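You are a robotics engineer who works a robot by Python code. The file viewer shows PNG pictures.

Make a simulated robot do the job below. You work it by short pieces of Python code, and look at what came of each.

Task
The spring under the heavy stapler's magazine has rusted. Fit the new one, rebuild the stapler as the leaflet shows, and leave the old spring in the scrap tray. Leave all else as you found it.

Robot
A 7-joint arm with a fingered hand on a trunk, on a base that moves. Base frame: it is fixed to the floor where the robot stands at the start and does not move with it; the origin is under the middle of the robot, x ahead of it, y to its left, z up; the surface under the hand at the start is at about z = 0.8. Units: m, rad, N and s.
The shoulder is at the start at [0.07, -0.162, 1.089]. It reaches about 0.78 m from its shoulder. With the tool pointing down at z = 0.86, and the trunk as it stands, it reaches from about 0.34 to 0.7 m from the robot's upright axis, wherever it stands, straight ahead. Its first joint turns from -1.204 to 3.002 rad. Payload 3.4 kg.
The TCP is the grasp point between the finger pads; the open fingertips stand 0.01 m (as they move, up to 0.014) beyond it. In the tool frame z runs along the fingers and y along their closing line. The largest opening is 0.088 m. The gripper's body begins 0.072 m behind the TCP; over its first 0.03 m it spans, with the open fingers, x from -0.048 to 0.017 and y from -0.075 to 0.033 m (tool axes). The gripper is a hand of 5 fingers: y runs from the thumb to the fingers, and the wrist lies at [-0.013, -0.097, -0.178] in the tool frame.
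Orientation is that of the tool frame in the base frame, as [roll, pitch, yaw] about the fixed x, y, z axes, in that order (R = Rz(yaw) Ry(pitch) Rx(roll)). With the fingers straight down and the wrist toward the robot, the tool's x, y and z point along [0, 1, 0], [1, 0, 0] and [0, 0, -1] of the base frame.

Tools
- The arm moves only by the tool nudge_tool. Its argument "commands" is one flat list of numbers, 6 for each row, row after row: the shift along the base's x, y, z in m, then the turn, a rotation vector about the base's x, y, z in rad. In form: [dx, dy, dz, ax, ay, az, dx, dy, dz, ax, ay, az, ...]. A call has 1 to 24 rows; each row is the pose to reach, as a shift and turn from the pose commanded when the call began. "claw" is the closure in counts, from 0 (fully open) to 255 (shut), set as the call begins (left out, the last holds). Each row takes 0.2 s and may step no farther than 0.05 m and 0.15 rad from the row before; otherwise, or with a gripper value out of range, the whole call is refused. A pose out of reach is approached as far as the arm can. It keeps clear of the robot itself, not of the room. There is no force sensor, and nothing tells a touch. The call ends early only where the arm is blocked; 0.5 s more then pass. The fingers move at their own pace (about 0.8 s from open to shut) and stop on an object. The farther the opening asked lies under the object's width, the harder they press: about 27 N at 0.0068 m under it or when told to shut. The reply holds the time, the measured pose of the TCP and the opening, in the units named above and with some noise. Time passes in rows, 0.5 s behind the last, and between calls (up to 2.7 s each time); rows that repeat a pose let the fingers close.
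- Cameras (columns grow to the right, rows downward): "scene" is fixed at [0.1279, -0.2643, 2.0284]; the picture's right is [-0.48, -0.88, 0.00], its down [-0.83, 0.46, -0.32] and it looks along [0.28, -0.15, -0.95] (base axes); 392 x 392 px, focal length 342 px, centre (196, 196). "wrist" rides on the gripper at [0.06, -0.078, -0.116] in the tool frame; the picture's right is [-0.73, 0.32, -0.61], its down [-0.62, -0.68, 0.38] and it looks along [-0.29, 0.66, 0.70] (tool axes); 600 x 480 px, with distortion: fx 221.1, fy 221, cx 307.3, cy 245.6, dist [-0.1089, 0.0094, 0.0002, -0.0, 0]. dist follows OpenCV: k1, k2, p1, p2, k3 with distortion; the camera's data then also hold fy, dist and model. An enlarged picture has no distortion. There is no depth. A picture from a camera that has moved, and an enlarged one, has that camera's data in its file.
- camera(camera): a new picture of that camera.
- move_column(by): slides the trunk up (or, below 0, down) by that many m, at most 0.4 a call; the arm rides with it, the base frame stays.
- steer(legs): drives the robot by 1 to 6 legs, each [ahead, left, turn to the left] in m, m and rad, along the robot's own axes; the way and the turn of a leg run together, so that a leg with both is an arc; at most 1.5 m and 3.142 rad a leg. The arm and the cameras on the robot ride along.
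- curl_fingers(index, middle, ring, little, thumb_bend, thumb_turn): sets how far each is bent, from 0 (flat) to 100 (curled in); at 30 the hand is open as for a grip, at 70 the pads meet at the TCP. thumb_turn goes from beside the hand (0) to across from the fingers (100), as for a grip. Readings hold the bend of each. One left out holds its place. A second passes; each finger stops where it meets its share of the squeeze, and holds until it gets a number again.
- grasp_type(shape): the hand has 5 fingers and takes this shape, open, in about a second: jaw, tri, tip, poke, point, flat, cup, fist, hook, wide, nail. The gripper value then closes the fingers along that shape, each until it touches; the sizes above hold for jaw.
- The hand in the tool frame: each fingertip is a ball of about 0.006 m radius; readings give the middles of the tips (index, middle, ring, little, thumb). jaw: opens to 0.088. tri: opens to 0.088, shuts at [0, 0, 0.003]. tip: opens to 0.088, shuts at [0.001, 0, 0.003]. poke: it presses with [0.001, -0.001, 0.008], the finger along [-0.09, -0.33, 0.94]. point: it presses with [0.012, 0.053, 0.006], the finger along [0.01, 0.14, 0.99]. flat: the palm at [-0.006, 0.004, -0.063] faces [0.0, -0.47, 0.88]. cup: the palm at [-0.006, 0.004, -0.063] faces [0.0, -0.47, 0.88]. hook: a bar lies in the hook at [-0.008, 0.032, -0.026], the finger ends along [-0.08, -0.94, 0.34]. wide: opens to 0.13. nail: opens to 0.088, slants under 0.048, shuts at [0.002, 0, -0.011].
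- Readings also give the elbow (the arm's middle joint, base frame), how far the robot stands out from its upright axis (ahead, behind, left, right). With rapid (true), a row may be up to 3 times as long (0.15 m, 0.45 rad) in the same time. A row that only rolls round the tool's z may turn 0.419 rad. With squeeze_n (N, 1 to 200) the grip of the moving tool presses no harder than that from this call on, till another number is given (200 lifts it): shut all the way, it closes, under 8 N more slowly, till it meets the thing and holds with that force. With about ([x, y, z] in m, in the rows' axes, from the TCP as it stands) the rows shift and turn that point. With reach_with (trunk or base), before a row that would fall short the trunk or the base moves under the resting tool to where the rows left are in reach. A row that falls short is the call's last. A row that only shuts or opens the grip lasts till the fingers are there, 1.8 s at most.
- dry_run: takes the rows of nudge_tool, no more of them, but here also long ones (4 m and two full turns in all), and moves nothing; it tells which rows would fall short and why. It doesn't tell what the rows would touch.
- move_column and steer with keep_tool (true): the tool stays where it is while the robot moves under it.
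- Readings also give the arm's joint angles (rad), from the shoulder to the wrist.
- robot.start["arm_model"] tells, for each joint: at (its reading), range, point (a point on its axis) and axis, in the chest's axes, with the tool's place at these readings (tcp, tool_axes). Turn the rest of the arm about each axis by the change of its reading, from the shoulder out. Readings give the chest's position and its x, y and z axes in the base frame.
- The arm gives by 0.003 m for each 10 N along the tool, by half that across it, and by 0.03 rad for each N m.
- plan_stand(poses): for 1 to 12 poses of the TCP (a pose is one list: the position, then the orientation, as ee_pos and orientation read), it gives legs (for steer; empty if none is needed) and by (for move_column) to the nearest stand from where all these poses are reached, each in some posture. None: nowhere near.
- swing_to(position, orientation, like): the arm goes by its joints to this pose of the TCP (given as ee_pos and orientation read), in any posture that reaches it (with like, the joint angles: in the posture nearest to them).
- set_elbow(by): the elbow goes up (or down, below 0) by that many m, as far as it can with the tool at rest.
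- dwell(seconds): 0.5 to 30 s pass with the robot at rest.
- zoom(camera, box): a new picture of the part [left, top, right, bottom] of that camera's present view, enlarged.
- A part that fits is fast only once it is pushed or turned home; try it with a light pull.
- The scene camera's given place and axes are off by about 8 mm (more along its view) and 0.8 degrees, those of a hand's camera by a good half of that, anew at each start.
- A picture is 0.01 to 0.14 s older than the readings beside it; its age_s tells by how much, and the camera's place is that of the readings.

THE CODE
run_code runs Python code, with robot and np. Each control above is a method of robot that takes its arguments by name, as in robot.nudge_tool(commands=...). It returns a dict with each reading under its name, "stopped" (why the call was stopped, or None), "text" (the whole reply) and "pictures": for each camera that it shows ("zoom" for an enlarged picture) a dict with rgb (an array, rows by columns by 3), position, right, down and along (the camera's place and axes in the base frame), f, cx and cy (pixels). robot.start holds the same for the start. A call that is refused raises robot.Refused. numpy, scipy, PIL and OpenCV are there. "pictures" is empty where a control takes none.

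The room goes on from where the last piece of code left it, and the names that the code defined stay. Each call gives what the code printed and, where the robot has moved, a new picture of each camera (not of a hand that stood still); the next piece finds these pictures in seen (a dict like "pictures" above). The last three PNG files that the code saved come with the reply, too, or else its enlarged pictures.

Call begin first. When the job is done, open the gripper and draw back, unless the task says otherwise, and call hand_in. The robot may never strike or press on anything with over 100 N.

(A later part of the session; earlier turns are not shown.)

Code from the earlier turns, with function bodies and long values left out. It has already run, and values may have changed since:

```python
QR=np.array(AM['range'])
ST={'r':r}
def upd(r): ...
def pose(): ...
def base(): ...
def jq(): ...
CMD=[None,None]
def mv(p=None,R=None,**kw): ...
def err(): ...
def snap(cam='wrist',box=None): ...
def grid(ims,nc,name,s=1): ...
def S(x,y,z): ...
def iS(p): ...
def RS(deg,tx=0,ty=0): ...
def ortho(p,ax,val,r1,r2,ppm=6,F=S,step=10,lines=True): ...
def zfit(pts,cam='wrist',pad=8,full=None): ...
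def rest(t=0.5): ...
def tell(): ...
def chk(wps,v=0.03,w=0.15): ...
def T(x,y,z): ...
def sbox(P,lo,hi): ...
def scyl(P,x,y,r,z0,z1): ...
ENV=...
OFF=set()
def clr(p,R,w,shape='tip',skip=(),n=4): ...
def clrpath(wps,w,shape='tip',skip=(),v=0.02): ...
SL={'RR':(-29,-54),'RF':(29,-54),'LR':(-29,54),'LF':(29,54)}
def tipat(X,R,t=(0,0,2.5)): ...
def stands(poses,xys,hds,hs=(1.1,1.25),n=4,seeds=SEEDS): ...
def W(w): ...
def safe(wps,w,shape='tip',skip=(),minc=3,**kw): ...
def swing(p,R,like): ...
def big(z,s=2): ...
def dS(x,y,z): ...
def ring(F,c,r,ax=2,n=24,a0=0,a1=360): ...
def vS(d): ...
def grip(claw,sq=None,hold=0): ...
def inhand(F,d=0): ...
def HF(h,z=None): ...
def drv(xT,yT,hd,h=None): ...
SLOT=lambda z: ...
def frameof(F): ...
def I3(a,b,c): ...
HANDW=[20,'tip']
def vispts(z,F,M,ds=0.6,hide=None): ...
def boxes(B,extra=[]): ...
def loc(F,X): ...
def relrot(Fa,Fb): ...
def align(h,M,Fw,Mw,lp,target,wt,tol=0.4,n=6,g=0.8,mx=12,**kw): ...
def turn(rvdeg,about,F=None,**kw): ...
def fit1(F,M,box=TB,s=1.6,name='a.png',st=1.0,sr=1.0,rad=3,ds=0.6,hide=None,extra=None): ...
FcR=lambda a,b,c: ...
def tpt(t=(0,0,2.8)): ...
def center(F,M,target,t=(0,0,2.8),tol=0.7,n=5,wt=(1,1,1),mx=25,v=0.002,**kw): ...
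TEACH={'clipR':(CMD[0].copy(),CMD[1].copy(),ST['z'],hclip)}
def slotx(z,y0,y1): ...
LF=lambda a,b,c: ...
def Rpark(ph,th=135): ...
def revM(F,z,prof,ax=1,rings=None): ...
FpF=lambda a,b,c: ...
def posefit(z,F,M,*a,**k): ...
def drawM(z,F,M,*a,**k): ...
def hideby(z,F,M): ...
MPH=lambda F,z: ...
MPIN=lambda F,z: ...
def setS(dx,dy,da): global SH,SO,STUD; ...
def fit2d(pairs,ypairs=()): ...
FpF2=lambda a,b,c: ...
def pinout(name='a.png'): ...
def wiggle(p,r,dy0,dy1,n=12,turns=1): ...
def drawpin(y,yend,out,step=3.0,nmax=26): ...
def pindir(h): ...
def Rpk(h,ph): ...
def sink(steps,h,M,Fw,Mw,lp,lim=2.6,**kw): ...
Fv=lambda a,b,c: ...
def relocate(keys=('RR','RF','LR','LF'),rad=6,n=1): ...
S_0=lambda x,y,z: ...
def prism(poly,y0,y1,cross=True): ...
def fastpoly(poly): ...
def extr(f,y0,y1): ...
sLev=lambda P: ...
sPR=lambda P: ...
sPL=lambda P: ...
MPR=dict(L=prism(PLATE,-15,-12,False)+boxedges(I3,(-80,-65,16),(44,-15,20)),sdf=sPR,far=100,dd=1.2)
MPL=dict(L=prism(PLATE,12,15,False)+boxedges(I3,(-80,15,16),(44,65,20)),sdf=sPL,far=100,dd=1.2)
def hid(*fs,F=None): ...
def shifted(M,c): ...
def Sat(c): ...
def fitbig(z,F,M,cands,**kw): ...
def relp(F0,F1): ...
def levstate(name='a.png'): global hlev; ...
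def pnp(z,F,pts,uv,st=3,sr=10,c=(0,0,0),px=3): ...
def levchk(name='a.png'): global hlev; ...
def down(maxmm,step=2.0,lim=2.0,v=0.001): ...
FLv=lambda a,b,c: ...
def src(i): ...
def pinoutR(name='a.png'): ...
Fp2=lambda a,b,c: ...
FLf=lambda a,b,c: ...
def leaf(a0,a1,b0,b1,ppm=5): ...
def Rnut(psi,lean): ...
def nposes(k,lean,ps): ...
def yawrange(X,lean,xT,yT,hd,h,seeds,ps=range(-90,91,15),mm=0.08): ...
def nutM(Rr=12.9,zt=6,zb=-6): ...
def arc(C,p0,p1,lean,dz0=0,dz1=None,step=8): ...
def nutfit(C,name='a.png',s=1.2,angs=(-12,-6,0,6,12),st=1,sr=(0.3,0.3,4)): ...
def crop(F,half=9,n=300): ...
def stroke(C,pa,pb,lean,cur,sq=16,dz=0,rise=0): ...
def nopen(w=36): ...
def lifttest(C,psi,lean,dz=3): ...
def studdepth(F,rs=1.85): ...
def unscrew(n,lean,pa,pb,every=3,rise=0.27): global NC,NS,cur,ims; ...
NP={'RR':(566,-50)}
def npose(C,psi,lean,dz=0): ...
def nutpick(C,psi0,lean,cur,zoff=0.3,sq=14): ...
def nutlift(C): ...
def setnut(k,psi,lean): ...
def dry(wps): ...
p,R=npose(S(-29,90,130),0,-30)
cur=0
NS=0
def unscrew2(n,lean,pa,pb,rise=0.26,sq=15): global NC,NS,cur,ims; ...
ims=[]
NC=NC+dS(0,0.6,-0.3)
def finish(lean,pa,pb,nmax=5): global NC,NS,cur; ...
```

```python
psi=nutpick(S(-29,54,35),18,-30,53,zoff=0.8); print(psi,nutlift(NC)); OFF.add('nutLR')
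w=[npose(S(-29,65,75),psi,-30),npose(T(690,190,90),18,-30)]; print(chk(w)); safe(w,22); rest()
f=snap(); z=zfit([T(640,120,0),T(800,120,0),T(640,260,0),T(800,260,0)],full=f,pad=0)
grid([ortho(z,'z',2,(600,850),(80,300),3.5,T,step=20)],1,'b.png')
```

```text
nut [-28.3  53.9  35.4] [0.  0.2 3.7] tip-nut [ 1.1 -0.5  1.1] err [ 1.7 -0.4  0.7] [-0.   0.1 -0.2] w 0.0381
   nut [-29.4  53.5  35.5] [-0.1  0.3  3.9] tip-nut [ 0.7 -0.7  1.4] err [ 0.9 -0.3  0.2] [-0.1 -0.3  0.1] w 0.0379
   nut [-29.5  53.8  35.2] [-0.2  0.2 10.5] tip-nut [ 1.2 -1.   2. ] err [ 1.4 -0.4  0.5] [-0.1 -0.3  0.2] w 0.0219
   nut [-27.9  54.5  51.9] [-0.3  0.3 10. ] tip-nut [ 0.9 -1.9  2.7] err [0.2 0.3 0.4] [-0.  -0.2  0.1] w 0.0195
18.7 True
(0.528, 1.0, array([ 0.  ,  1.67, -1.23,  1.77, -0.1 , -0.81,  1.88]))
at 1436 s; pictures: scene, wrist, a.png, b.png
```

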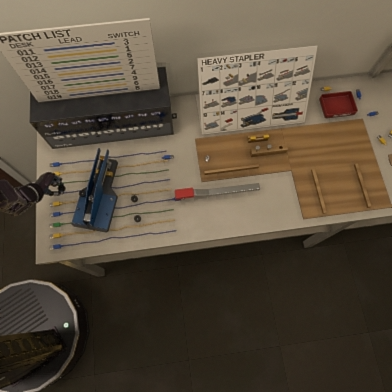

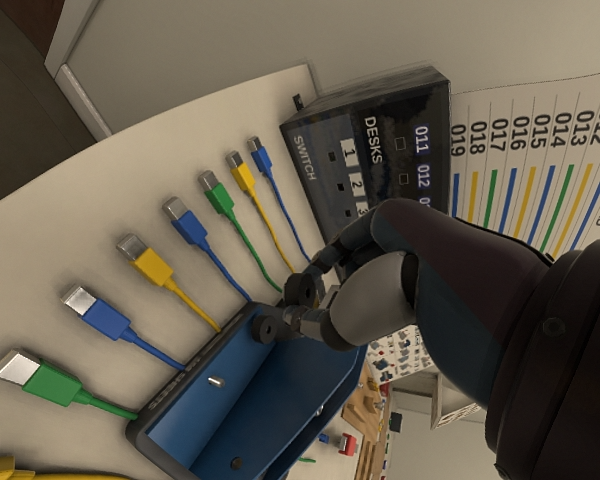

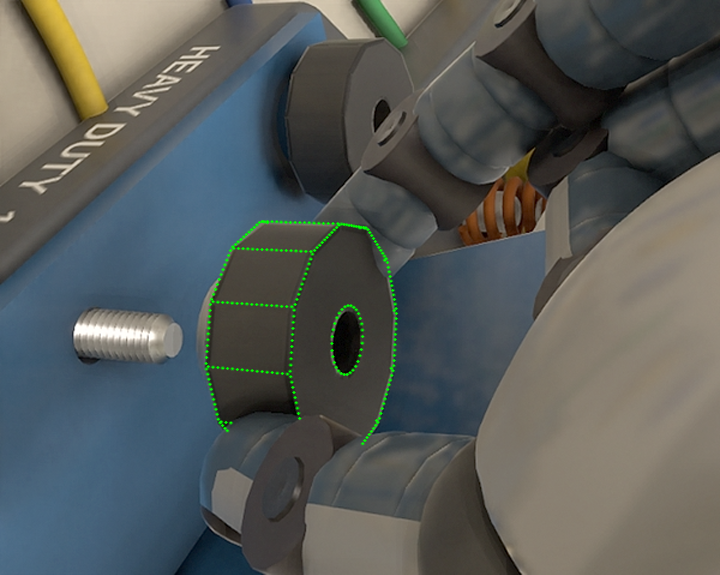

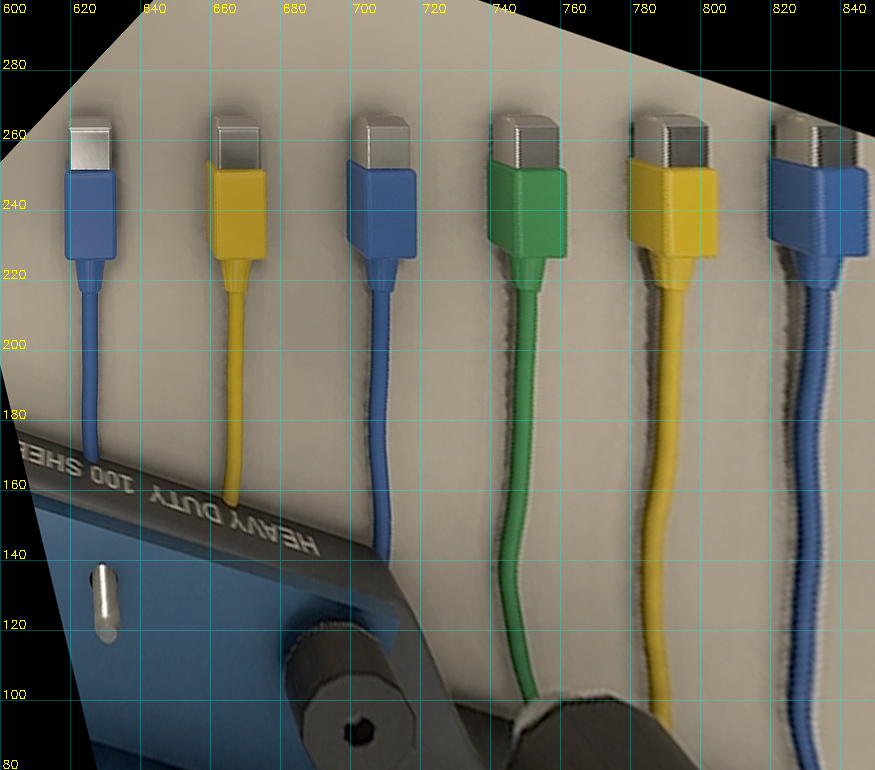

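```python
NP['LR']=(728,192); setnut('LR',18,-30)
NC=S(29,54.3,31.3); w=[npose(T(728,192,60),18,-30),npose(NC,0,-30,25),npose(NC,0,-30,14)]; print(chk(w),clrpath(w,37)); safe(w,37,claw=W(37),v=0.02); rest(); Fh=nutfit(S(29,54,31),'b.png'); print(jq())
```

```text
(0.644, 0.938, array([-0.  ,  1.36, -1.08,  1.39, -0.08, -0.69,  1.68]))
   down 1.5 lag 0.4 (start -0.7 ) z 14.6
   down 3.0 lag 1.1 (start -0.7 ) z 13.8
   nut [ 55.5 120.2   9.4] [0.4 0.1 6.8] tip-nut [ 1.7 -2.  16.5] err [-0.3 -0.6  0.2] [0. 0. 0.] w 0.0358
{'RR': (np.float64(567.8646479983533), np.float64(-50.30739147416203)), 'RF': (np.float64(645.2), np.float64(-45.1)), 'LR': (np.float64(728.6), np.float64(193.4))}
(0.624, 0.967, array([-0.06,  1.51, -1.12,  1.49,  0.16, -0.78,  1.84])) (9.5, 'index', 'nutLF')
   nut [28.8 53.8 31.3] [ 0.   0.5 -1. ] tip-nut [-0.  -0.5 15.1] err [0.  0.3 0.8] [ 0.1 -0.2  0.2] w 0.0372
[-0.066  1.515 -1.126  1.504  0.148 -0.789  1.85 ]
at 1444 s; pictures: scene, wrist, a.png, b.png
```

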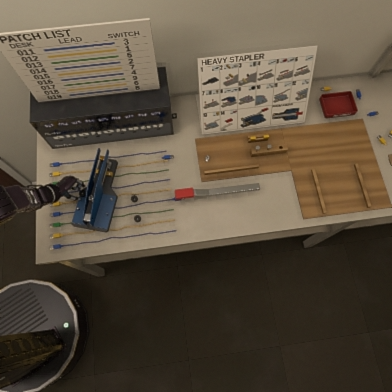

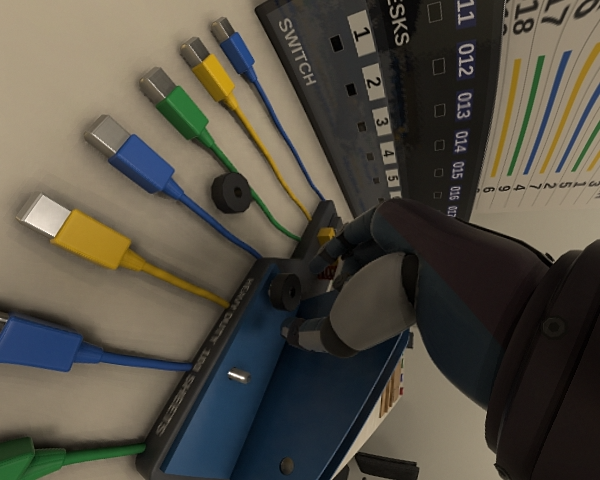

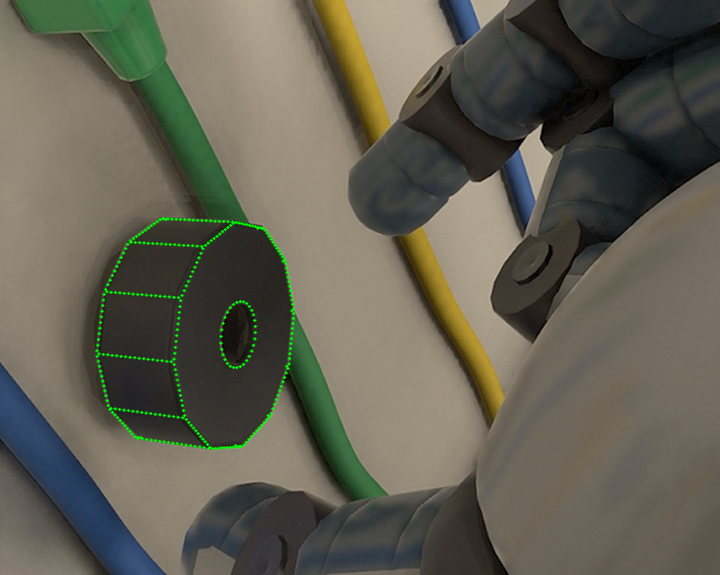

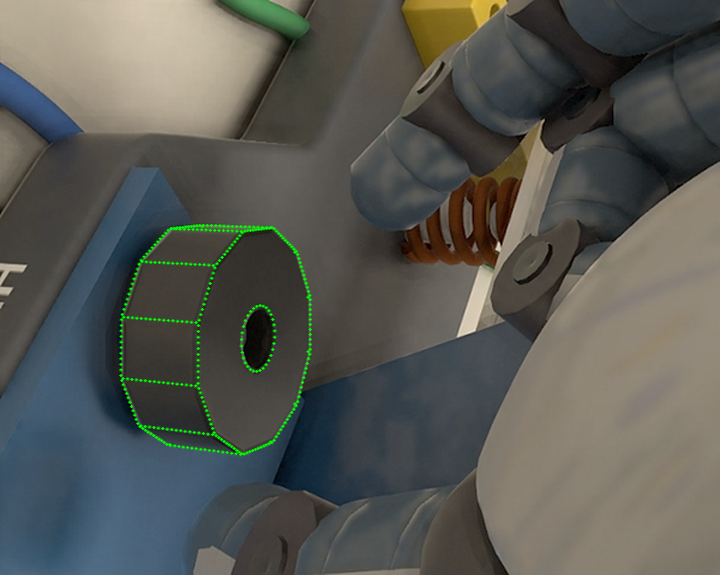

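```python
TEACH['nutLFhome']=ST['z']
NC=S(28.8,54.3,31.5); safe([npose(NC,0,-30)],37,skip=('nutLF',),v=0.004); cur=0; NS=0; ims=[]
unscrew2(15,-30,-48,53); grid(ims,6,'a.png')
```

```text
1 [ 0.4 -1.5 -0.2] 0.0189 [-0.2  1.5 -1.2  1.2 -1.4 -0.6  2.7]    nut [30.4 53.8 31.4] [ 0.1  0.1 12.3] tip-nut [ 1.4 -1.   1.1] err [ 0.6 -1.3  0. ] [-0.   0.2 -0.1] w 0.0365
2 [ 0.4 -0.5  0.3] 0.0134 [-0.2  1.5 -1.2  1.2 -1.4 -0.7  2.7]    nut [28.1 53.  32.6] [ 0.1  0.  -8.7] tip-nut [ 1.5 -1.8  1.2] err [-0.8 -0.9  0.6] [ 0.2 -0.1 -0.3] w 0.0383
3 [-1.6 -0.7  0.8] 0.0182 [-0.3  1.5 -1.2  1.2 -1.4 -0.7  2.7]    nut [30.6 53.9 33. ] [  0.1   0.1 -13.8] tip-nut [ 0.5 -0.9  0.9] err [-1.5 -0.4  0.5] [ 0.3  0.  -0.3] w 0.0388
4 [ 0.6 -0.3  2.6] 0.0197 [-0.3  1.5 -1.2  1.2 -1.4 -0.7  2.7]    nut [28.2 53.5 32.5] [ 0.   0.2 -2.1] tip-nut [ 1.3 -0.9  1.4] err [ 0.9 -0.5  2.1] [-0.   0.1 -0. ] w 0.0365
5 [-1.5 -2.3  1.9] 0.0197 [-0.3  1.5 -1.2  1.2 -1.4 -0.7  2.7]    nut [28.8 52.  32.6] [0.  0.3 1.3] tip-nut [ 0.5 -1.6  0.9] err [-0.  -0.6  0.9] [ 0.1 -0.2 -0.3] w 0.0371
6 [-0.6 -0.7  1.2] 0.0181 [-0.3  1.5 -1.2  1.2 -1.4 -0.7  2.7]    nut [28.7 53.5 34.1] [0.1 0.1 3.8] tip-nut [ 0.6 -0.8  1.4] err [-0.2 -0.8  1.3] [-0.   0.3 -0.1] w 0.0381
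7 [0.6 0.5 2.5] 0.0193 [-0.3  1.5 -1.2  1.2 -1.4 -0.7  2.7]    nut [29.5 52.4 32.6] [0.  0.2 3.8] tip-nut [ 0.6 -0.4  0.5] err [-0.1  0.9  0.9] [ 0.3 -0.2  0.1] w 0.0366
8 [-0.6 -0.1  1.3] 0.0193 [-0.4  1.5 -1.1  1.2 -1.4 -0.6  2.7]    nut [28.7 53.  33.2] [0.  0.2 4.7] tip-nut [ 1.  -0.4  1.3] err [0.7 0.7 0.7] [ 0.2 -0.1 -0.3] w 0.0367
9 [-0.5 -0.1  1.6] 0.018 [-0.3  1.5 -1.1  1.2 -1.4 -0.7  2.7]    nut [28.8 53.5 33.8] [0.  0.2 4.6] tip-nut [ 0.7 -0.5  1. ] err [-0.2 -0.1  1.3] [ 0.1 -0.1 -0. ] w 0.0366
10 [-0.7 -0.6  1.4] 0.0149 [-0.3  1.5 -1.2  1.2 -1.4 -0.6  2.7]    nut [28.5 53.6 34.6] [0.1 0.1 4. ] tip-nut [ 0.9 -0.5  1.3] err [ 0.2 -0.7  0.7] [ 0.   0.1 -0.2] w 0.0376
11 [-0.4 -0.5  1. ] 0.0156 [-0.3  1.5 -1.2  1.2 -1.4 -0.7  2.7]    nut [29.  54.4 33.4] [-0.   0.1  4.8] tip-nut [-0.2 -1.1  1. ] err [-2.4 -0.2  0.5] [ 0.1 -0.1 -0. ] w 0.039
12 [-1.3 -0.3  2. ] 0.0206 [-0.4  1.5 -1.1  1.2 -1.4 -0.6  2.7]    nut [28.9 53.9 34. ] [-0.   0.2  5.8] tip-nut [ 0.5 -0.6  1.9] err [-1.2 -0.   2.3] [ 0.1  0.1 -0.2] w 0.0376
13 [-0.5 -0.2  1. ] 0.0211 [-0.4  1.5 -1.1  1.2 -1.4 -0.6  2.7]    nut [28.7 54.2 33.9] [-0.   0.1  5.9] tip-nut [ 0.4 -0.3  1.2] err [0.2 0.5 1.1] [ 0.2 -0.2 -0.1] w 0.0374
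14 [-0.6 -1.3  0.3] 0.0202 [-0.4  1.5 -1.1  1.2 -1.4 -0.7  2.7]    nut [29.4 53.2 35.1] [0.  0.1 6.3] tip-nut [ 0.3 -1.1  1.6] err [-0.2 -1.6  0.6] [ 0.3 -0.1 -0.3] w 0.0371
15 [-2.  -0.9  1.7] 0.0179 [-0.4  1.5 -1.1  1.2 -1.4 -0.6  2.7]    nut [29.2 53.2 35.8] [ 0.   0.2 -4.6] tip-nut [ 0.3 -0.6  1.5] err [-0.  -0.   0.4] [-0.   0.2  0.1] w 0.0376
at 1580 s; pictures: scene, wrist, a.png
```

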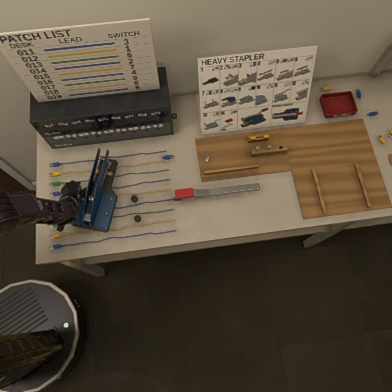

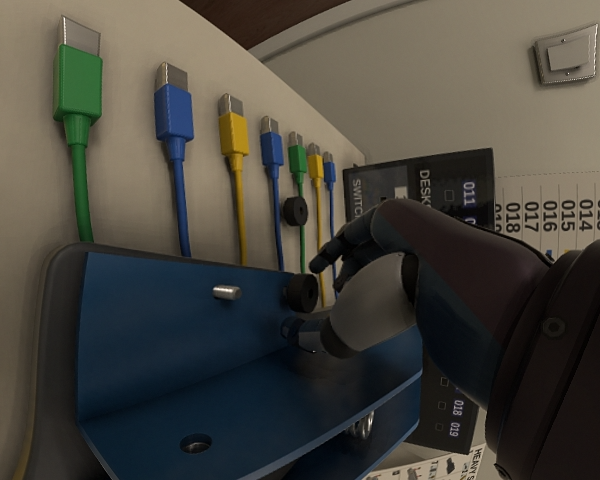

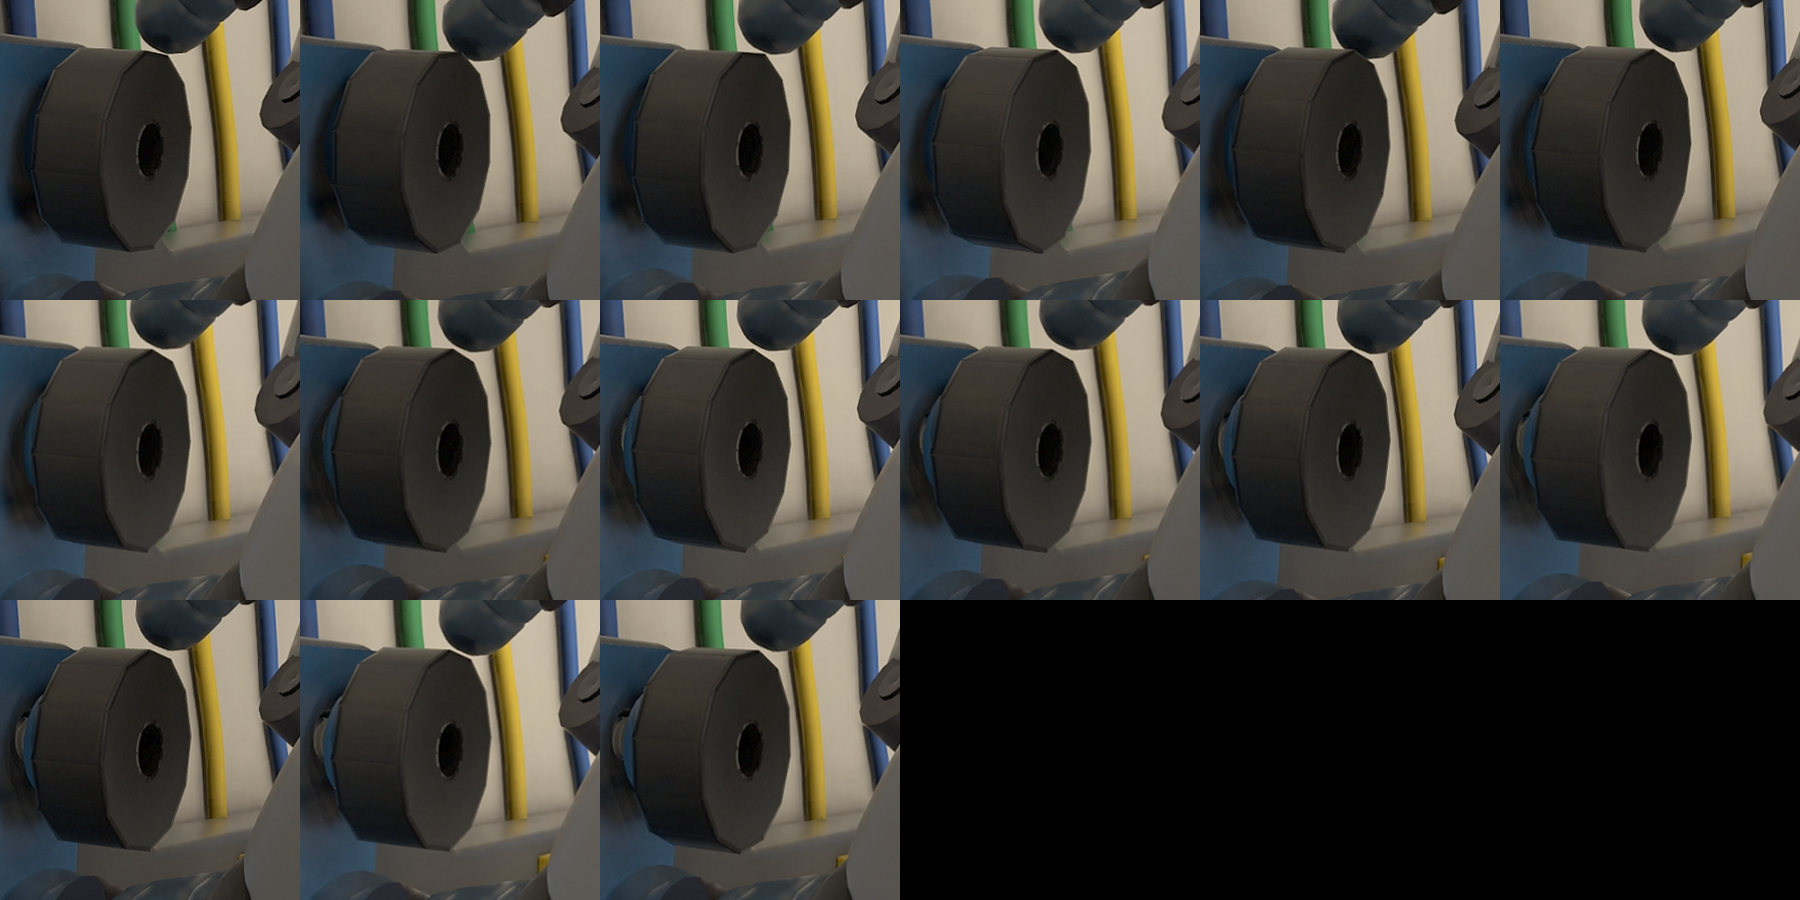

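```python
ims=[]; NC=NC+dS(0,-0.3,-0.5); ok=finish(-30,-48,53,3); grid(ims,6,'b.png')
if ok:
    psi=nutpick(S(29,54,35),18,-30,53,zoff=0.3); ok=nutlift(NC)
if ok:
    OFF.add('nutLF'); safe([npose(S(29,65,70),psi,-30)],22); NP['LF']=(646,202); setnut('LF',18,-30)
```

```text
nut [30.3 53.1 38.4] [0.  0.7 1.5] tip-nut [-0.6 -0.4  1.8] err [ 0.4 -0.4  1.6] [-0.   0.2  0. ] w 0.0176
16 lag 1.7
   nut [28.3 53.6 34.6] [-0.   0.2 -4. ] tip-nut [ 1.  -1.2  1.8] err [ 0.1 -1.3  1.9] [ 0.1  0.2 -0. ] w 0.0375
   nut [27.9 53.7 35.5] [ 0.1  0.6 -4.4] tip-nut [-0.6 -1.   1.2] err [-0.2 -0.3  1.3] [ 0.3 -0.1  0.1] w 0.0375
   nut [29.  53.  35.6] [ 0.1  0.6 -4.5] tip-nut [-0.3 -1.   0.5] err [-0.5 -1.4  1.3] [ 0.2 -0.1  0.2] w 0.0375
   nut [29.8 52.4 35. ] [ 0.2  0.3 -3.9] tip-nut [-0.7 -0.5  1.2] err [ 0.1 -1.3  1.3] [ 0.2 -0.1  0.2] w 0.0198
   nut [30.2 54.6 54.6] [ 0.4  1.6 -0.5] tip-nut [-2.5 -0.7 -3.1] err [-0.3  0.3 -0.7] [ 0.2 -0.1  0.2] w 0.0191
(0.478, 0.938, array([-0.19,  1.43, -1.12,  1.65, -0.26, -0.91,  1.96]))
   down 1.5 lag 0.5 (start 0.9 ) z 14.6
   down 3.0 lag 1.4 (start 0.9 ) z 14.0
   down 4.5 lag 2.5 (start 0.9 ) z 13.6
   nut [-26.  104.    8.2] [0.3 0.1 6.4] tip-nut [ 0.5 -2.7 16.2] err [ 1.1 -1.7 -0.2] [ 0.1 -0.1 -0.2] w 0.037
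{'RR': (np.float64(567.8646479983533), np.float64(-50.30739147416203)), 'RF': (np.float64(645.2), np.float64(-45.1)), 'LR': (np.float64(728.6), np.float64(193.4)), 'LF': (np.float64(646.1), np.float64(203.1))}
at 1606 s; pictures: scene, wrist, b.png, a.png
```

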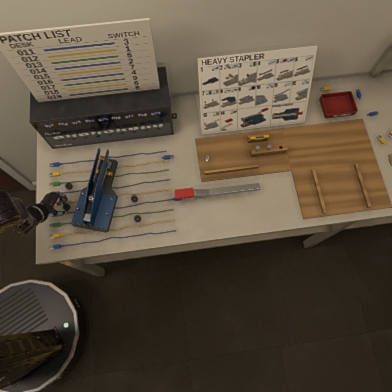

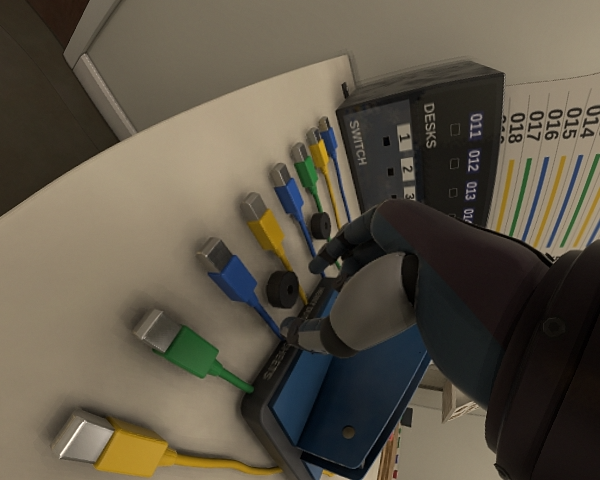

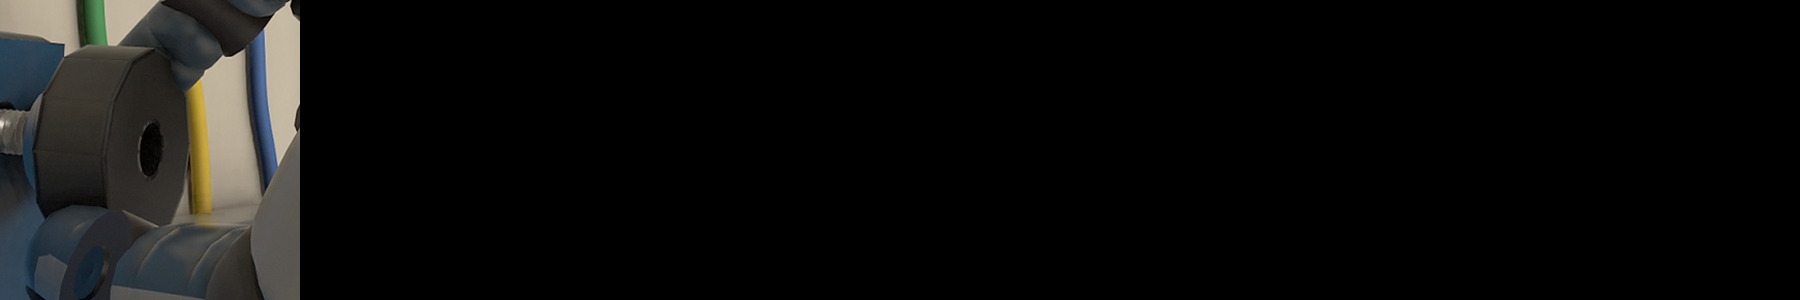

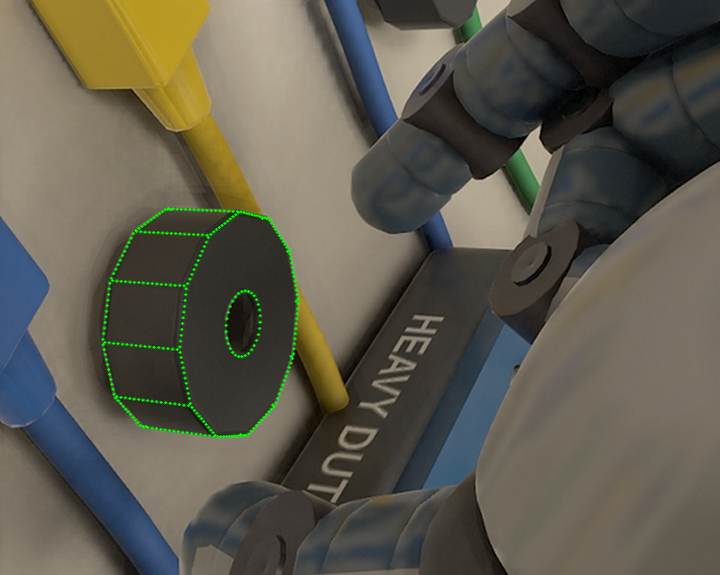

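```python
ENV['studs']=lambda P:np.min([scyl(P,x,y,3,15,34) for x,y in SL.values()],0)
ENV['mag']=lambda P:np.min([sbox(P,(-73,-11,40),(166,11,63)),sbox(P,(-73,-11,40),(-50,11,67)),sbox(P,(150,-11,40),(166,11,86)),scyl(P,4,0,8,60,86)],0)
for R,y in [(RS(-90),13.5),(RS(90),-13.5)]:
    for x,zz in [(30,96),(34,98)]:
        print(x,zz,clr(tipat(S(x,y,zz),R),R,12,'tri',n=6))
R=RS(-90); P=[(tipat(S(30,13.5,96),R),R),(tipat(S(30,40,220),R),R)]
stands(P,[(0.23,0.61),(0.3,0.68),(0.42,0.76),(0.2,0.5)],[-20,0,27],hs=(1.3,),n=8)
w=[npose(T(646,202,150),18,-30),(tipat(S(30,40,200),RS(-30)),RS(-30)),(tipat(S(30,13.5,130),R),R)]; print(chk(w),dry(w)[:300])
```

```text
30 96 [(-1.5, 'index', 'plateR'), (0.7, 'middle', 'plateR'), (4.5, 'index', 'plateL'), (4.5, 'middle', 'plateL'), (4.5, 'thumb', 'plateL'), (8.6, 'middle', 'mag')]
34 98 [(-1.3, 'index', 'plateR'), (1.1, 'middle', 'plateR'), (4.5, 'index', 'plateL'), (4.5, 'middle', 'plateL'), (4.5, 'thumb', 'plateL'), (12.9, 'middle', 'mag')]
30 96 [(-1.6, 'middle', 'plateL'), (0.5, 'index', 'plateL'), (4.5, 'index', 'plateR'), (4.5, 'middle', 'plateR'), (4.5, 'thumb', 'plateR'), (8.8, 'index', 'mag')]
34 98 [(-1.3, 'middle', 'plateL'), (0.9, 'index', 'plateL'), (4.5, 'index', 'plateR'), (4.5, 'middle', 'plateR'), (4.5, 'thumb', 'plateR'), (13.2, 'index', 'mag')]
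    (0.47, 0.3, 0.68, 27, 1.3, [0.46, 1.64, -1.76, 1.19, 1.4, -0.68, 2.29])
    (0.39, 0.42, 0.76, 27, 1.3, [0.23, 1.56, -2.17, 1.04, 2.26, -0.14, 1.72])
    (0.17, 0.42, 0.76, 0, 1.3, [0.71, 1.48, -1.55, 1.2, 1.01, -0.91, 2.07])
    (0.12, 0.23, 0.61, 27, 1.3, [0.6, 1.56, -1.58, 1.24, 1.25, -1.0, 2.35])
    (0.02, 0.42, 0.76, -20, 1.3, [1.27, 1.03, -2.0, 1.08, -2.14, 1.03, -1.14])
    (0.01, 0.3, 0.68, -20, 1.3, [1.32, 0.68, -2.06, 0.91, -2.0, 1.16, -1.06])
(0.35, 0.974, array([ 0.47,  1.66, -1.39,  1.35,  1.25, -1.06,  2.34])) every row is in reach
fingertips at the last pose, as now bent (base frame): [[0.645, -0.174, 0.931], [0.657, -0.148, 0.974], [0.648, -0.137, 0.98], [0.641, -0.13, 0.986], [0.677, -0.136, 0.931]]
at 1606 s; pictures: scene, wrist
```

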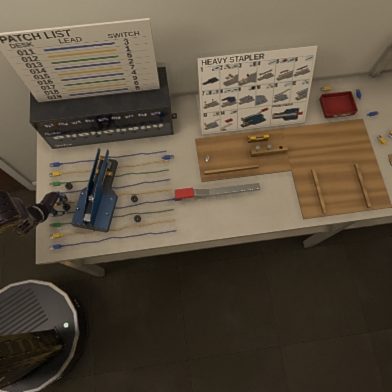

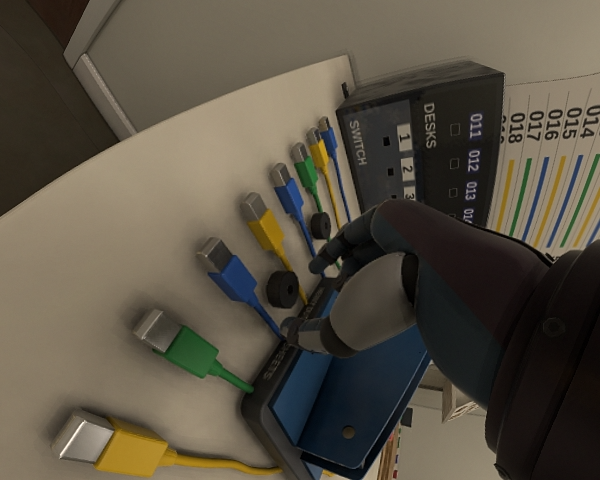

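```python
R=RS(-90)
safe([npose(T(646,202,150),18,-30),(tipat(S(10,70,210),RS(-50)),RS(-50))],37)
upd(robot.grasp_type(shape='tri')); mv(claw=W(12),hold=2); HANDW[:]=[12,'tri']
drv(0.3,0.68,27,1.3); print(jq(),iS(pose()[0]))
w=[(tipat(S(32,30,180),R),R),(tipat(S(32,15.5,122),R),R)]; print(chk(w),dry(w)[:200]); safe(w,12,'tri'); rest(); tell(); print(ST['r']['fingertips'])
BPL=[130,130,480,410]
z=snap('wrist',BPL); ST['z']=z; zb=big(z,2); drawM(zb,S,MPL); drawM(zb,S,MPR,(255,0,0),hideby(z,S,MPL)); grid([zb['rgb']],1,'a.png')
```

```text
base [0.5241 0.5224 0.102 ] T [0.2943 0.6789]
[-0.115  2.114 -1.115  1.925  0.775 -0.614  2.562] [ 55.0595 155.4833 214.    ]
(0.513, 1.058, array([ 0.17,  1.73, -1.47,  1.29,  1.42, -0.69,  2.3 ])) every row is in reach
fingertips at the last pose, as now bent (base frame): [[0.662, -0.168, 0.921], [0.651, -0.159, 0.921], [0.652, -0.136, 0.971], [0.645, -0.129, 0.976], [0.672, -0.144, 0.922]]
S [ 31.2  15.  126. ] err [-0.8 -0.5  1.5] [ 0.15 -0.17  0.17] grip 0.0116 q [-0.206  1.758 -1.211  1.314  1.482 -0.604  2.346]
[[0.0076, 0.0121, 0.0026], [-0.0073, 0.0127, 0.0031], [-0.0218, -0.006, -0.0466], [-0.0303, -0.0069, -0.0521], [0.0, -0.0123, 0.0014]]
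at 1618 s; pictures: scene, wrist, a.png
```

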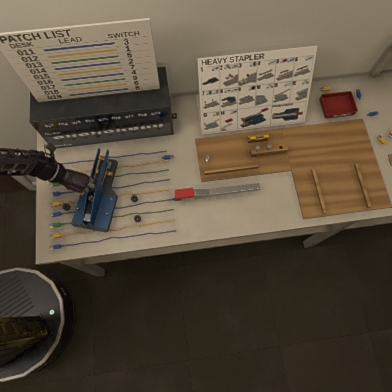

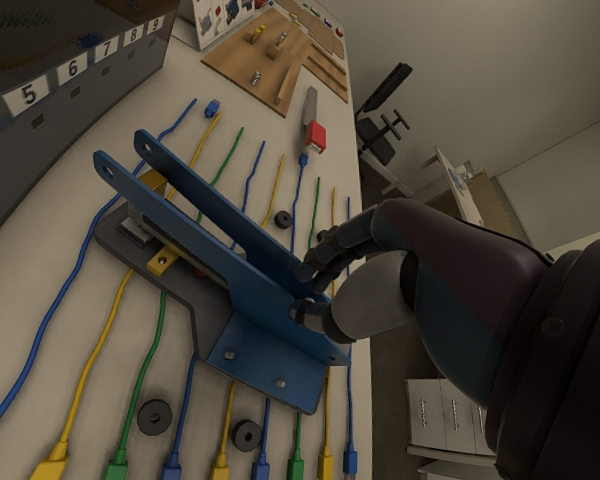

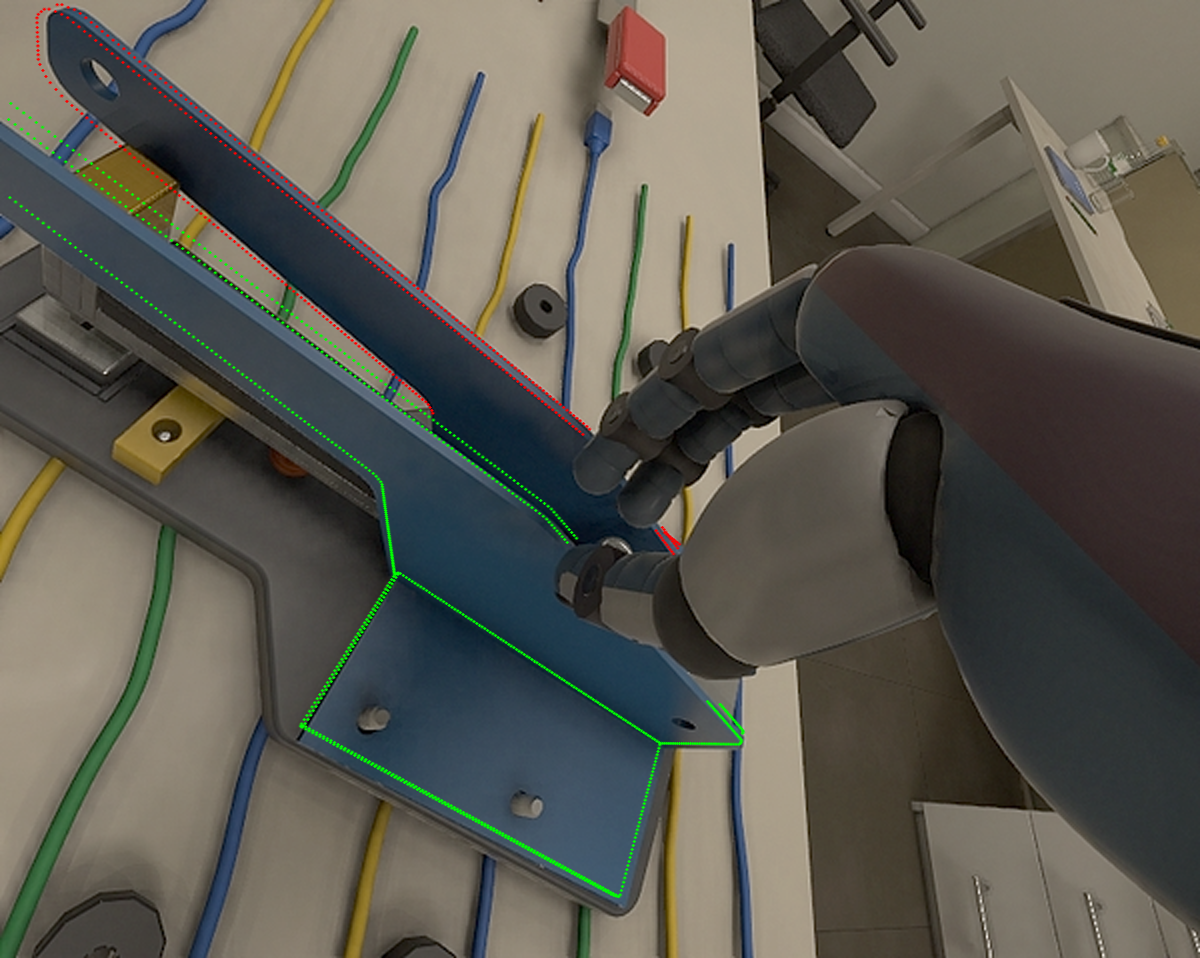

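```python
def plateM(sg):
    M=dict(MPL if sg>0 else MPR); M['L']=list(M['L'])+ring(I3,(176.5,15*sg,95),4.3,1,n=12)+ring(I3,(-61.5,15*sg,52),4.3,1,n=12); M['dd']=1
    return shifted(M,(30,13.5*sg,70))
PLc,PRc=plateM(1),plateM(-1); BPL=[70,130,420,410]
def platefit(F,M,name='a.png',cands=[(0,0,0,0,0,0)],st=1.2,sr=(0.7,0.4,1.5),box=None,rad=3,s=2,hide=None):
    z=snap('wrist',box or BPL); ST['z']=z; Fh=fitbig(z,F,M,cands,st=st,sr=sr,rad=rad,ds=1.5,hide=hide)
    Fh,_=posefit(z,Fh,M,st,sr,rad=1,ds=1.5,hide=hide,coarse=False)
    zb=big(z,s); drawM(zb,Fh,M,hide=hide); ST['zb']=zb
    if name: grid([zb['rgb']],1,name)
    return Fh
FL0=Sat((30,13.5,70)); Fh=platefit(FL0,PLc,cands=[(0,0,0,0,0,a) for a in (0.7,1.5,2.2,3)]); print(relp(S,Fh)); FLa=Fh
```

```text
(array([29.7, 16.1, 70.4]), array([0.6, 0.7, 0.5]))
at 1618 s; pictures: a.png
```

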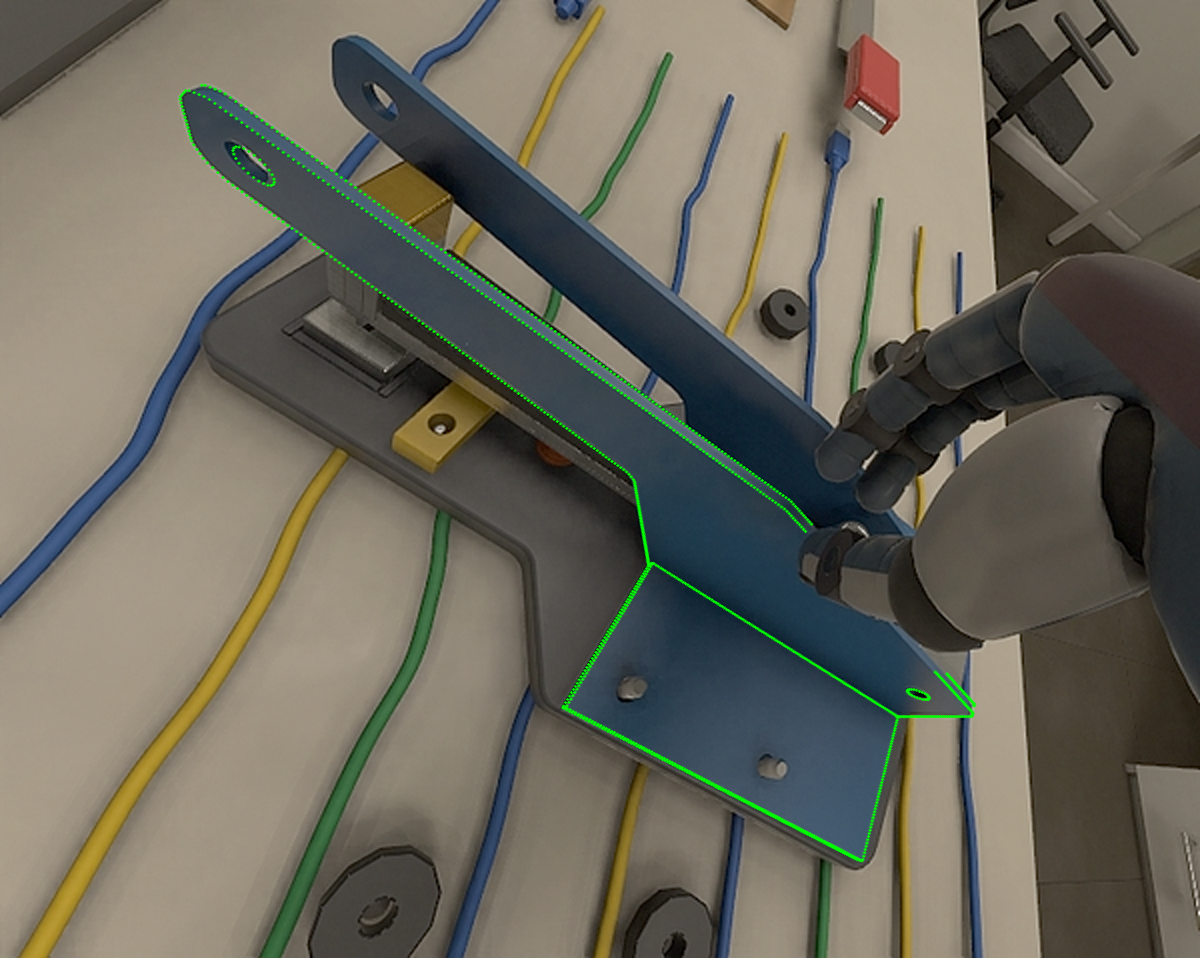

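```python
def gotoloc(F,M,target,tol=0.7,n=4,t=(0,0,2.5),**kw):
    for i in range(n):
        Fh=platefit(F,M,**kw); a=loc(Fh,tpt(t)); e=np.array(target)-a; print('  at',a.round(1),relp(S,Fh))
        if np.linalg.norm(e)<tol or i==n-1: break
        mv(CMD[0]+(e*np.where(np.abs(e)>2,1,0.8))@frameof(Fh)[1],v=0.003)
    return Fh
Fh=gotoloc(FLa,PLc,(1,1.3,42),n=2); Fh=gotoloc(FLa,PLc,(1,1.3,27),n=3,tol=0.9); print(vS(err()[0]))
mv(CMD[0]+dS(0,-0.7,0)); grip(255,sq=18,hold=1); HANDW[0]=2; Fh=platefit(FLa,PLc,'b.png'); print(relp(S,Fh),loc(Fh,tpt()),vS(err()[0])); hpl=inhand(Fh)
TEACH['plateL']=(CMD[0].copy(),CMD[1].copy(),ST['z'],hpl,base(),ST['r']['chest position'],jq())
```

```text
at [ 1.8  1.4 51.9] (array([29.7, 16.1, 70.4]), array([0.6, 0.8, 0.5]))
  at [ 2.1  1.1 39.7] (array([29.3, 15.4, 71. ]), array([0.3, 0.5, 0.6]))
  at [ 2.1  1.1 39.7] (array([29.3, 15.5, 71. ]), array([0.3, 0.5, 0.6]))
  at [ 1.9  1.7 27.6] (array([28.7, 16.1, 71.1]), array([0.1, 0.3, 0.6]))
  at [ 0.8  1.6 27. ] (array([29.8, 14.5, 71.7]), array([0.2, 0.4, 0.8]))
[1.2 1.4 1.4]
grip 0.0001 [70.0, 70.0, 99.0, 100.0, 70.0, 100.0] [[0.0069, 0.0038, 0.0036], [-0.0057, 0.0033, 0.0023], [0.001, -0.0062, 0.0022]]
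(array([28.9, 15.8, 72.2]), array([-0.1,  0.6,  0.7])) [-0.0133  0.4105 26.9782] [-0.5  0.  -0.4]
at 1623 s; pictures: scene, wrist, a.png, b.png
```

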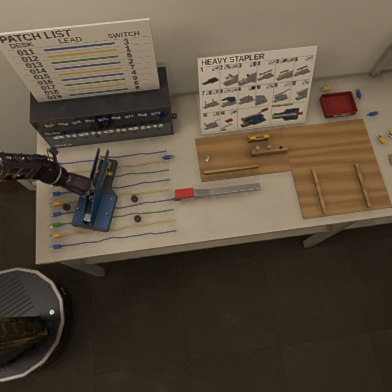

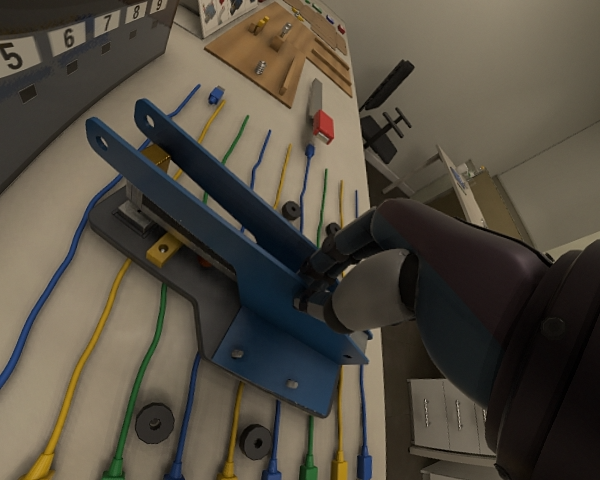

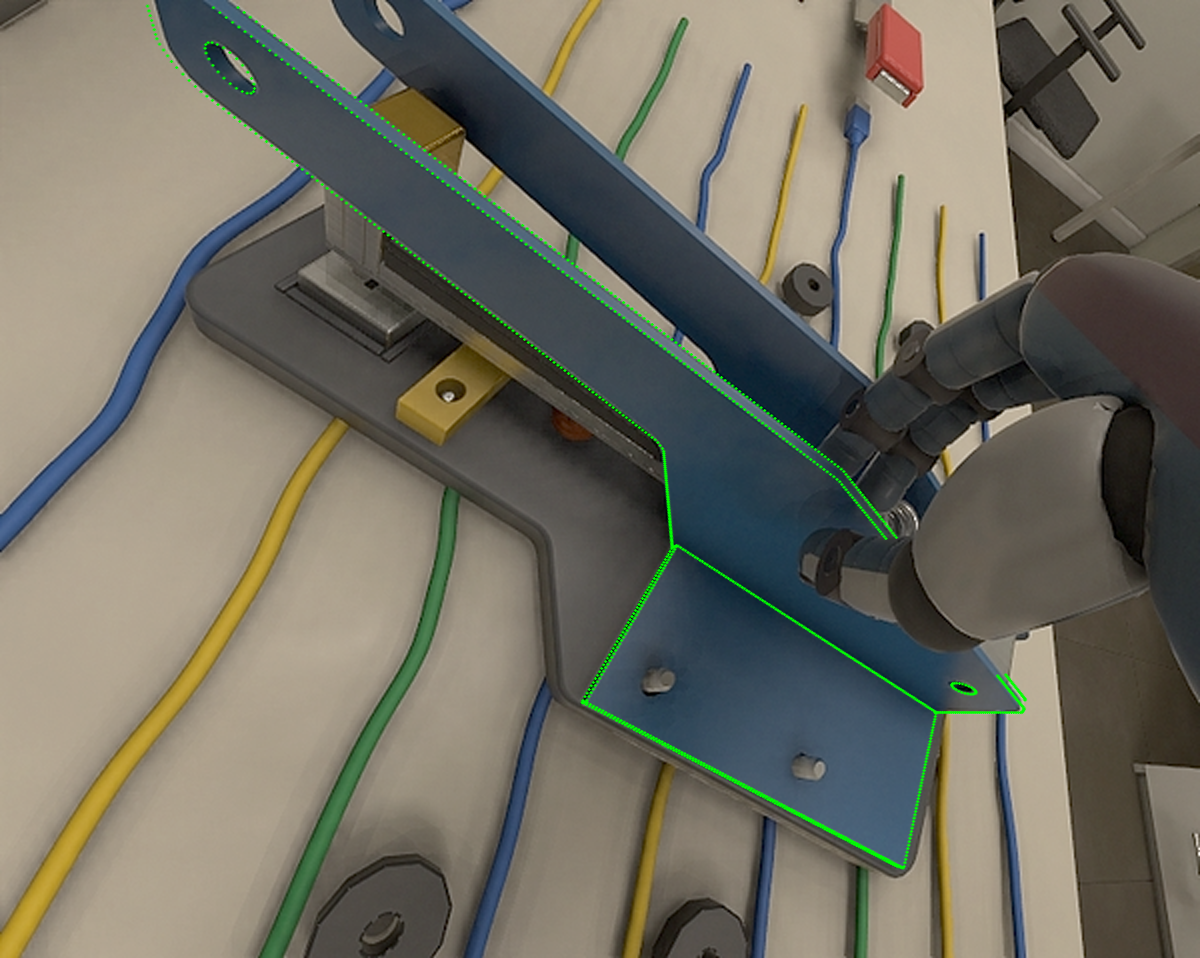

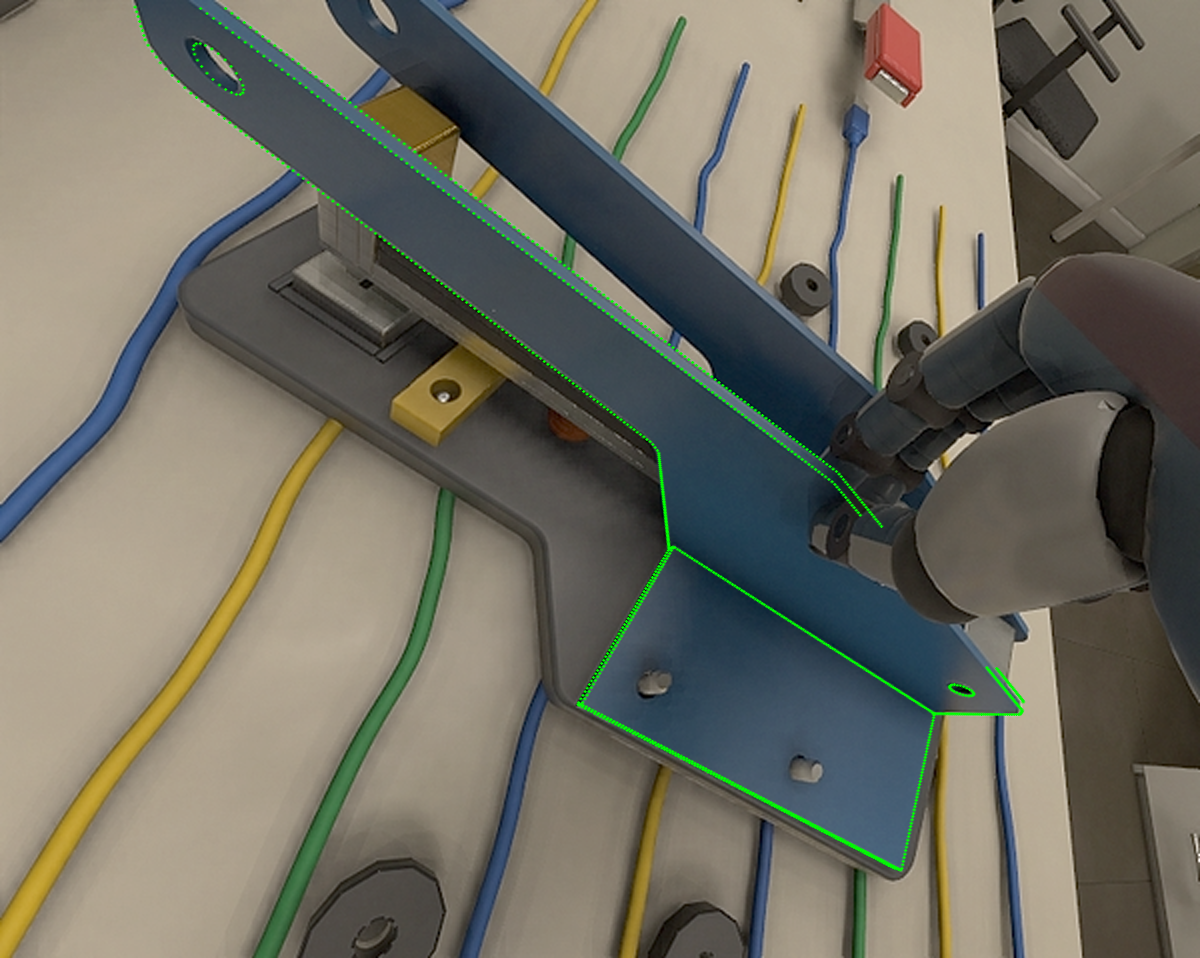

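```python
BPL=[60,100,435,400]; ims=[]
def held(h,M,name=None,s=1.0,**kw):
    F0=HF(h,snap('wrist',[0,0,60,48])); k=dict(st=1,sr=2,cands=[(0,0,0,0,0,0)],rad=2); k.update(kw)
    z=snap('wrist',k.pop('box',BPL)); ST['z']=z; F0=HF(h,z); c=k.pop('cands'); Fh=fitbig(z,F0,M,c,ds=1.5,**k); Fh,_=posefit(z,Fh,M,k['st'],k['sr'],rad=1,ds=1.5,coarse=False)
    zb=big(z,s); drawM(zb,Fh,M); ST['zb']=zb
    if name: grid([zb['rgb']],1,name)
    print('  slip',*relp(F0,Fh),'S',*relp(S,Fh),'err',vS(err()[0]),ST['r']['grip_width']); return Fh
hcur=hpl
for dz in (2.5,3,4,5,5):
    mv(CMD[0]+[0,0,dz/1000],v=0.001); Fh=held(hcur,PLc,cands=[(0,0,0,a,b,0) for a in (0,-2,2) for b in (0,-2,2)]); hcur=inhand(Fh); ims.append(ST['zb']['rgb'])
    if vS(err()[0])[2]<-2.8: break
print(relp(HF(hpl),Fh)); grid(ims[-4:],2,'a.png',1.3)
```

```text
slip [ 1.   0.7 -0.4] [-1.2 -0.1  0. ] S [30.3 17.9 73. ] [-1.2  0.5  0.7] err [-0.3 -0.8 -1.1] 0.0001
  slip [-0.8 -0.7 -0.2] [ 0.2 -0.4 -0. ] S [29.2 16.7 74.3] [-1.   0.   0.7] err [-0.3  1.5 -0.6] 0.0001
  slip [0.1 0.1 0.1] [ 0.1  0.4 -0.1] S [30.  17.6 78.4] [-1.   0.4  0.7] err [ 0.1  1.5 -1.8] 0.0001
  slip [-0.3  0.5  0.9] [-0.2 -0.5 -0.7] S [28.9 17.9 84.8] [-1.1 -0.2 -0.1] err [-0.1  0.6 -3.1] 0.0001
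(array([-0.1,  0.7,  0.4]), array([-1.1, -0.6, -0.8]))
at 1628 s; pictures: scene, wrist, a.png
```

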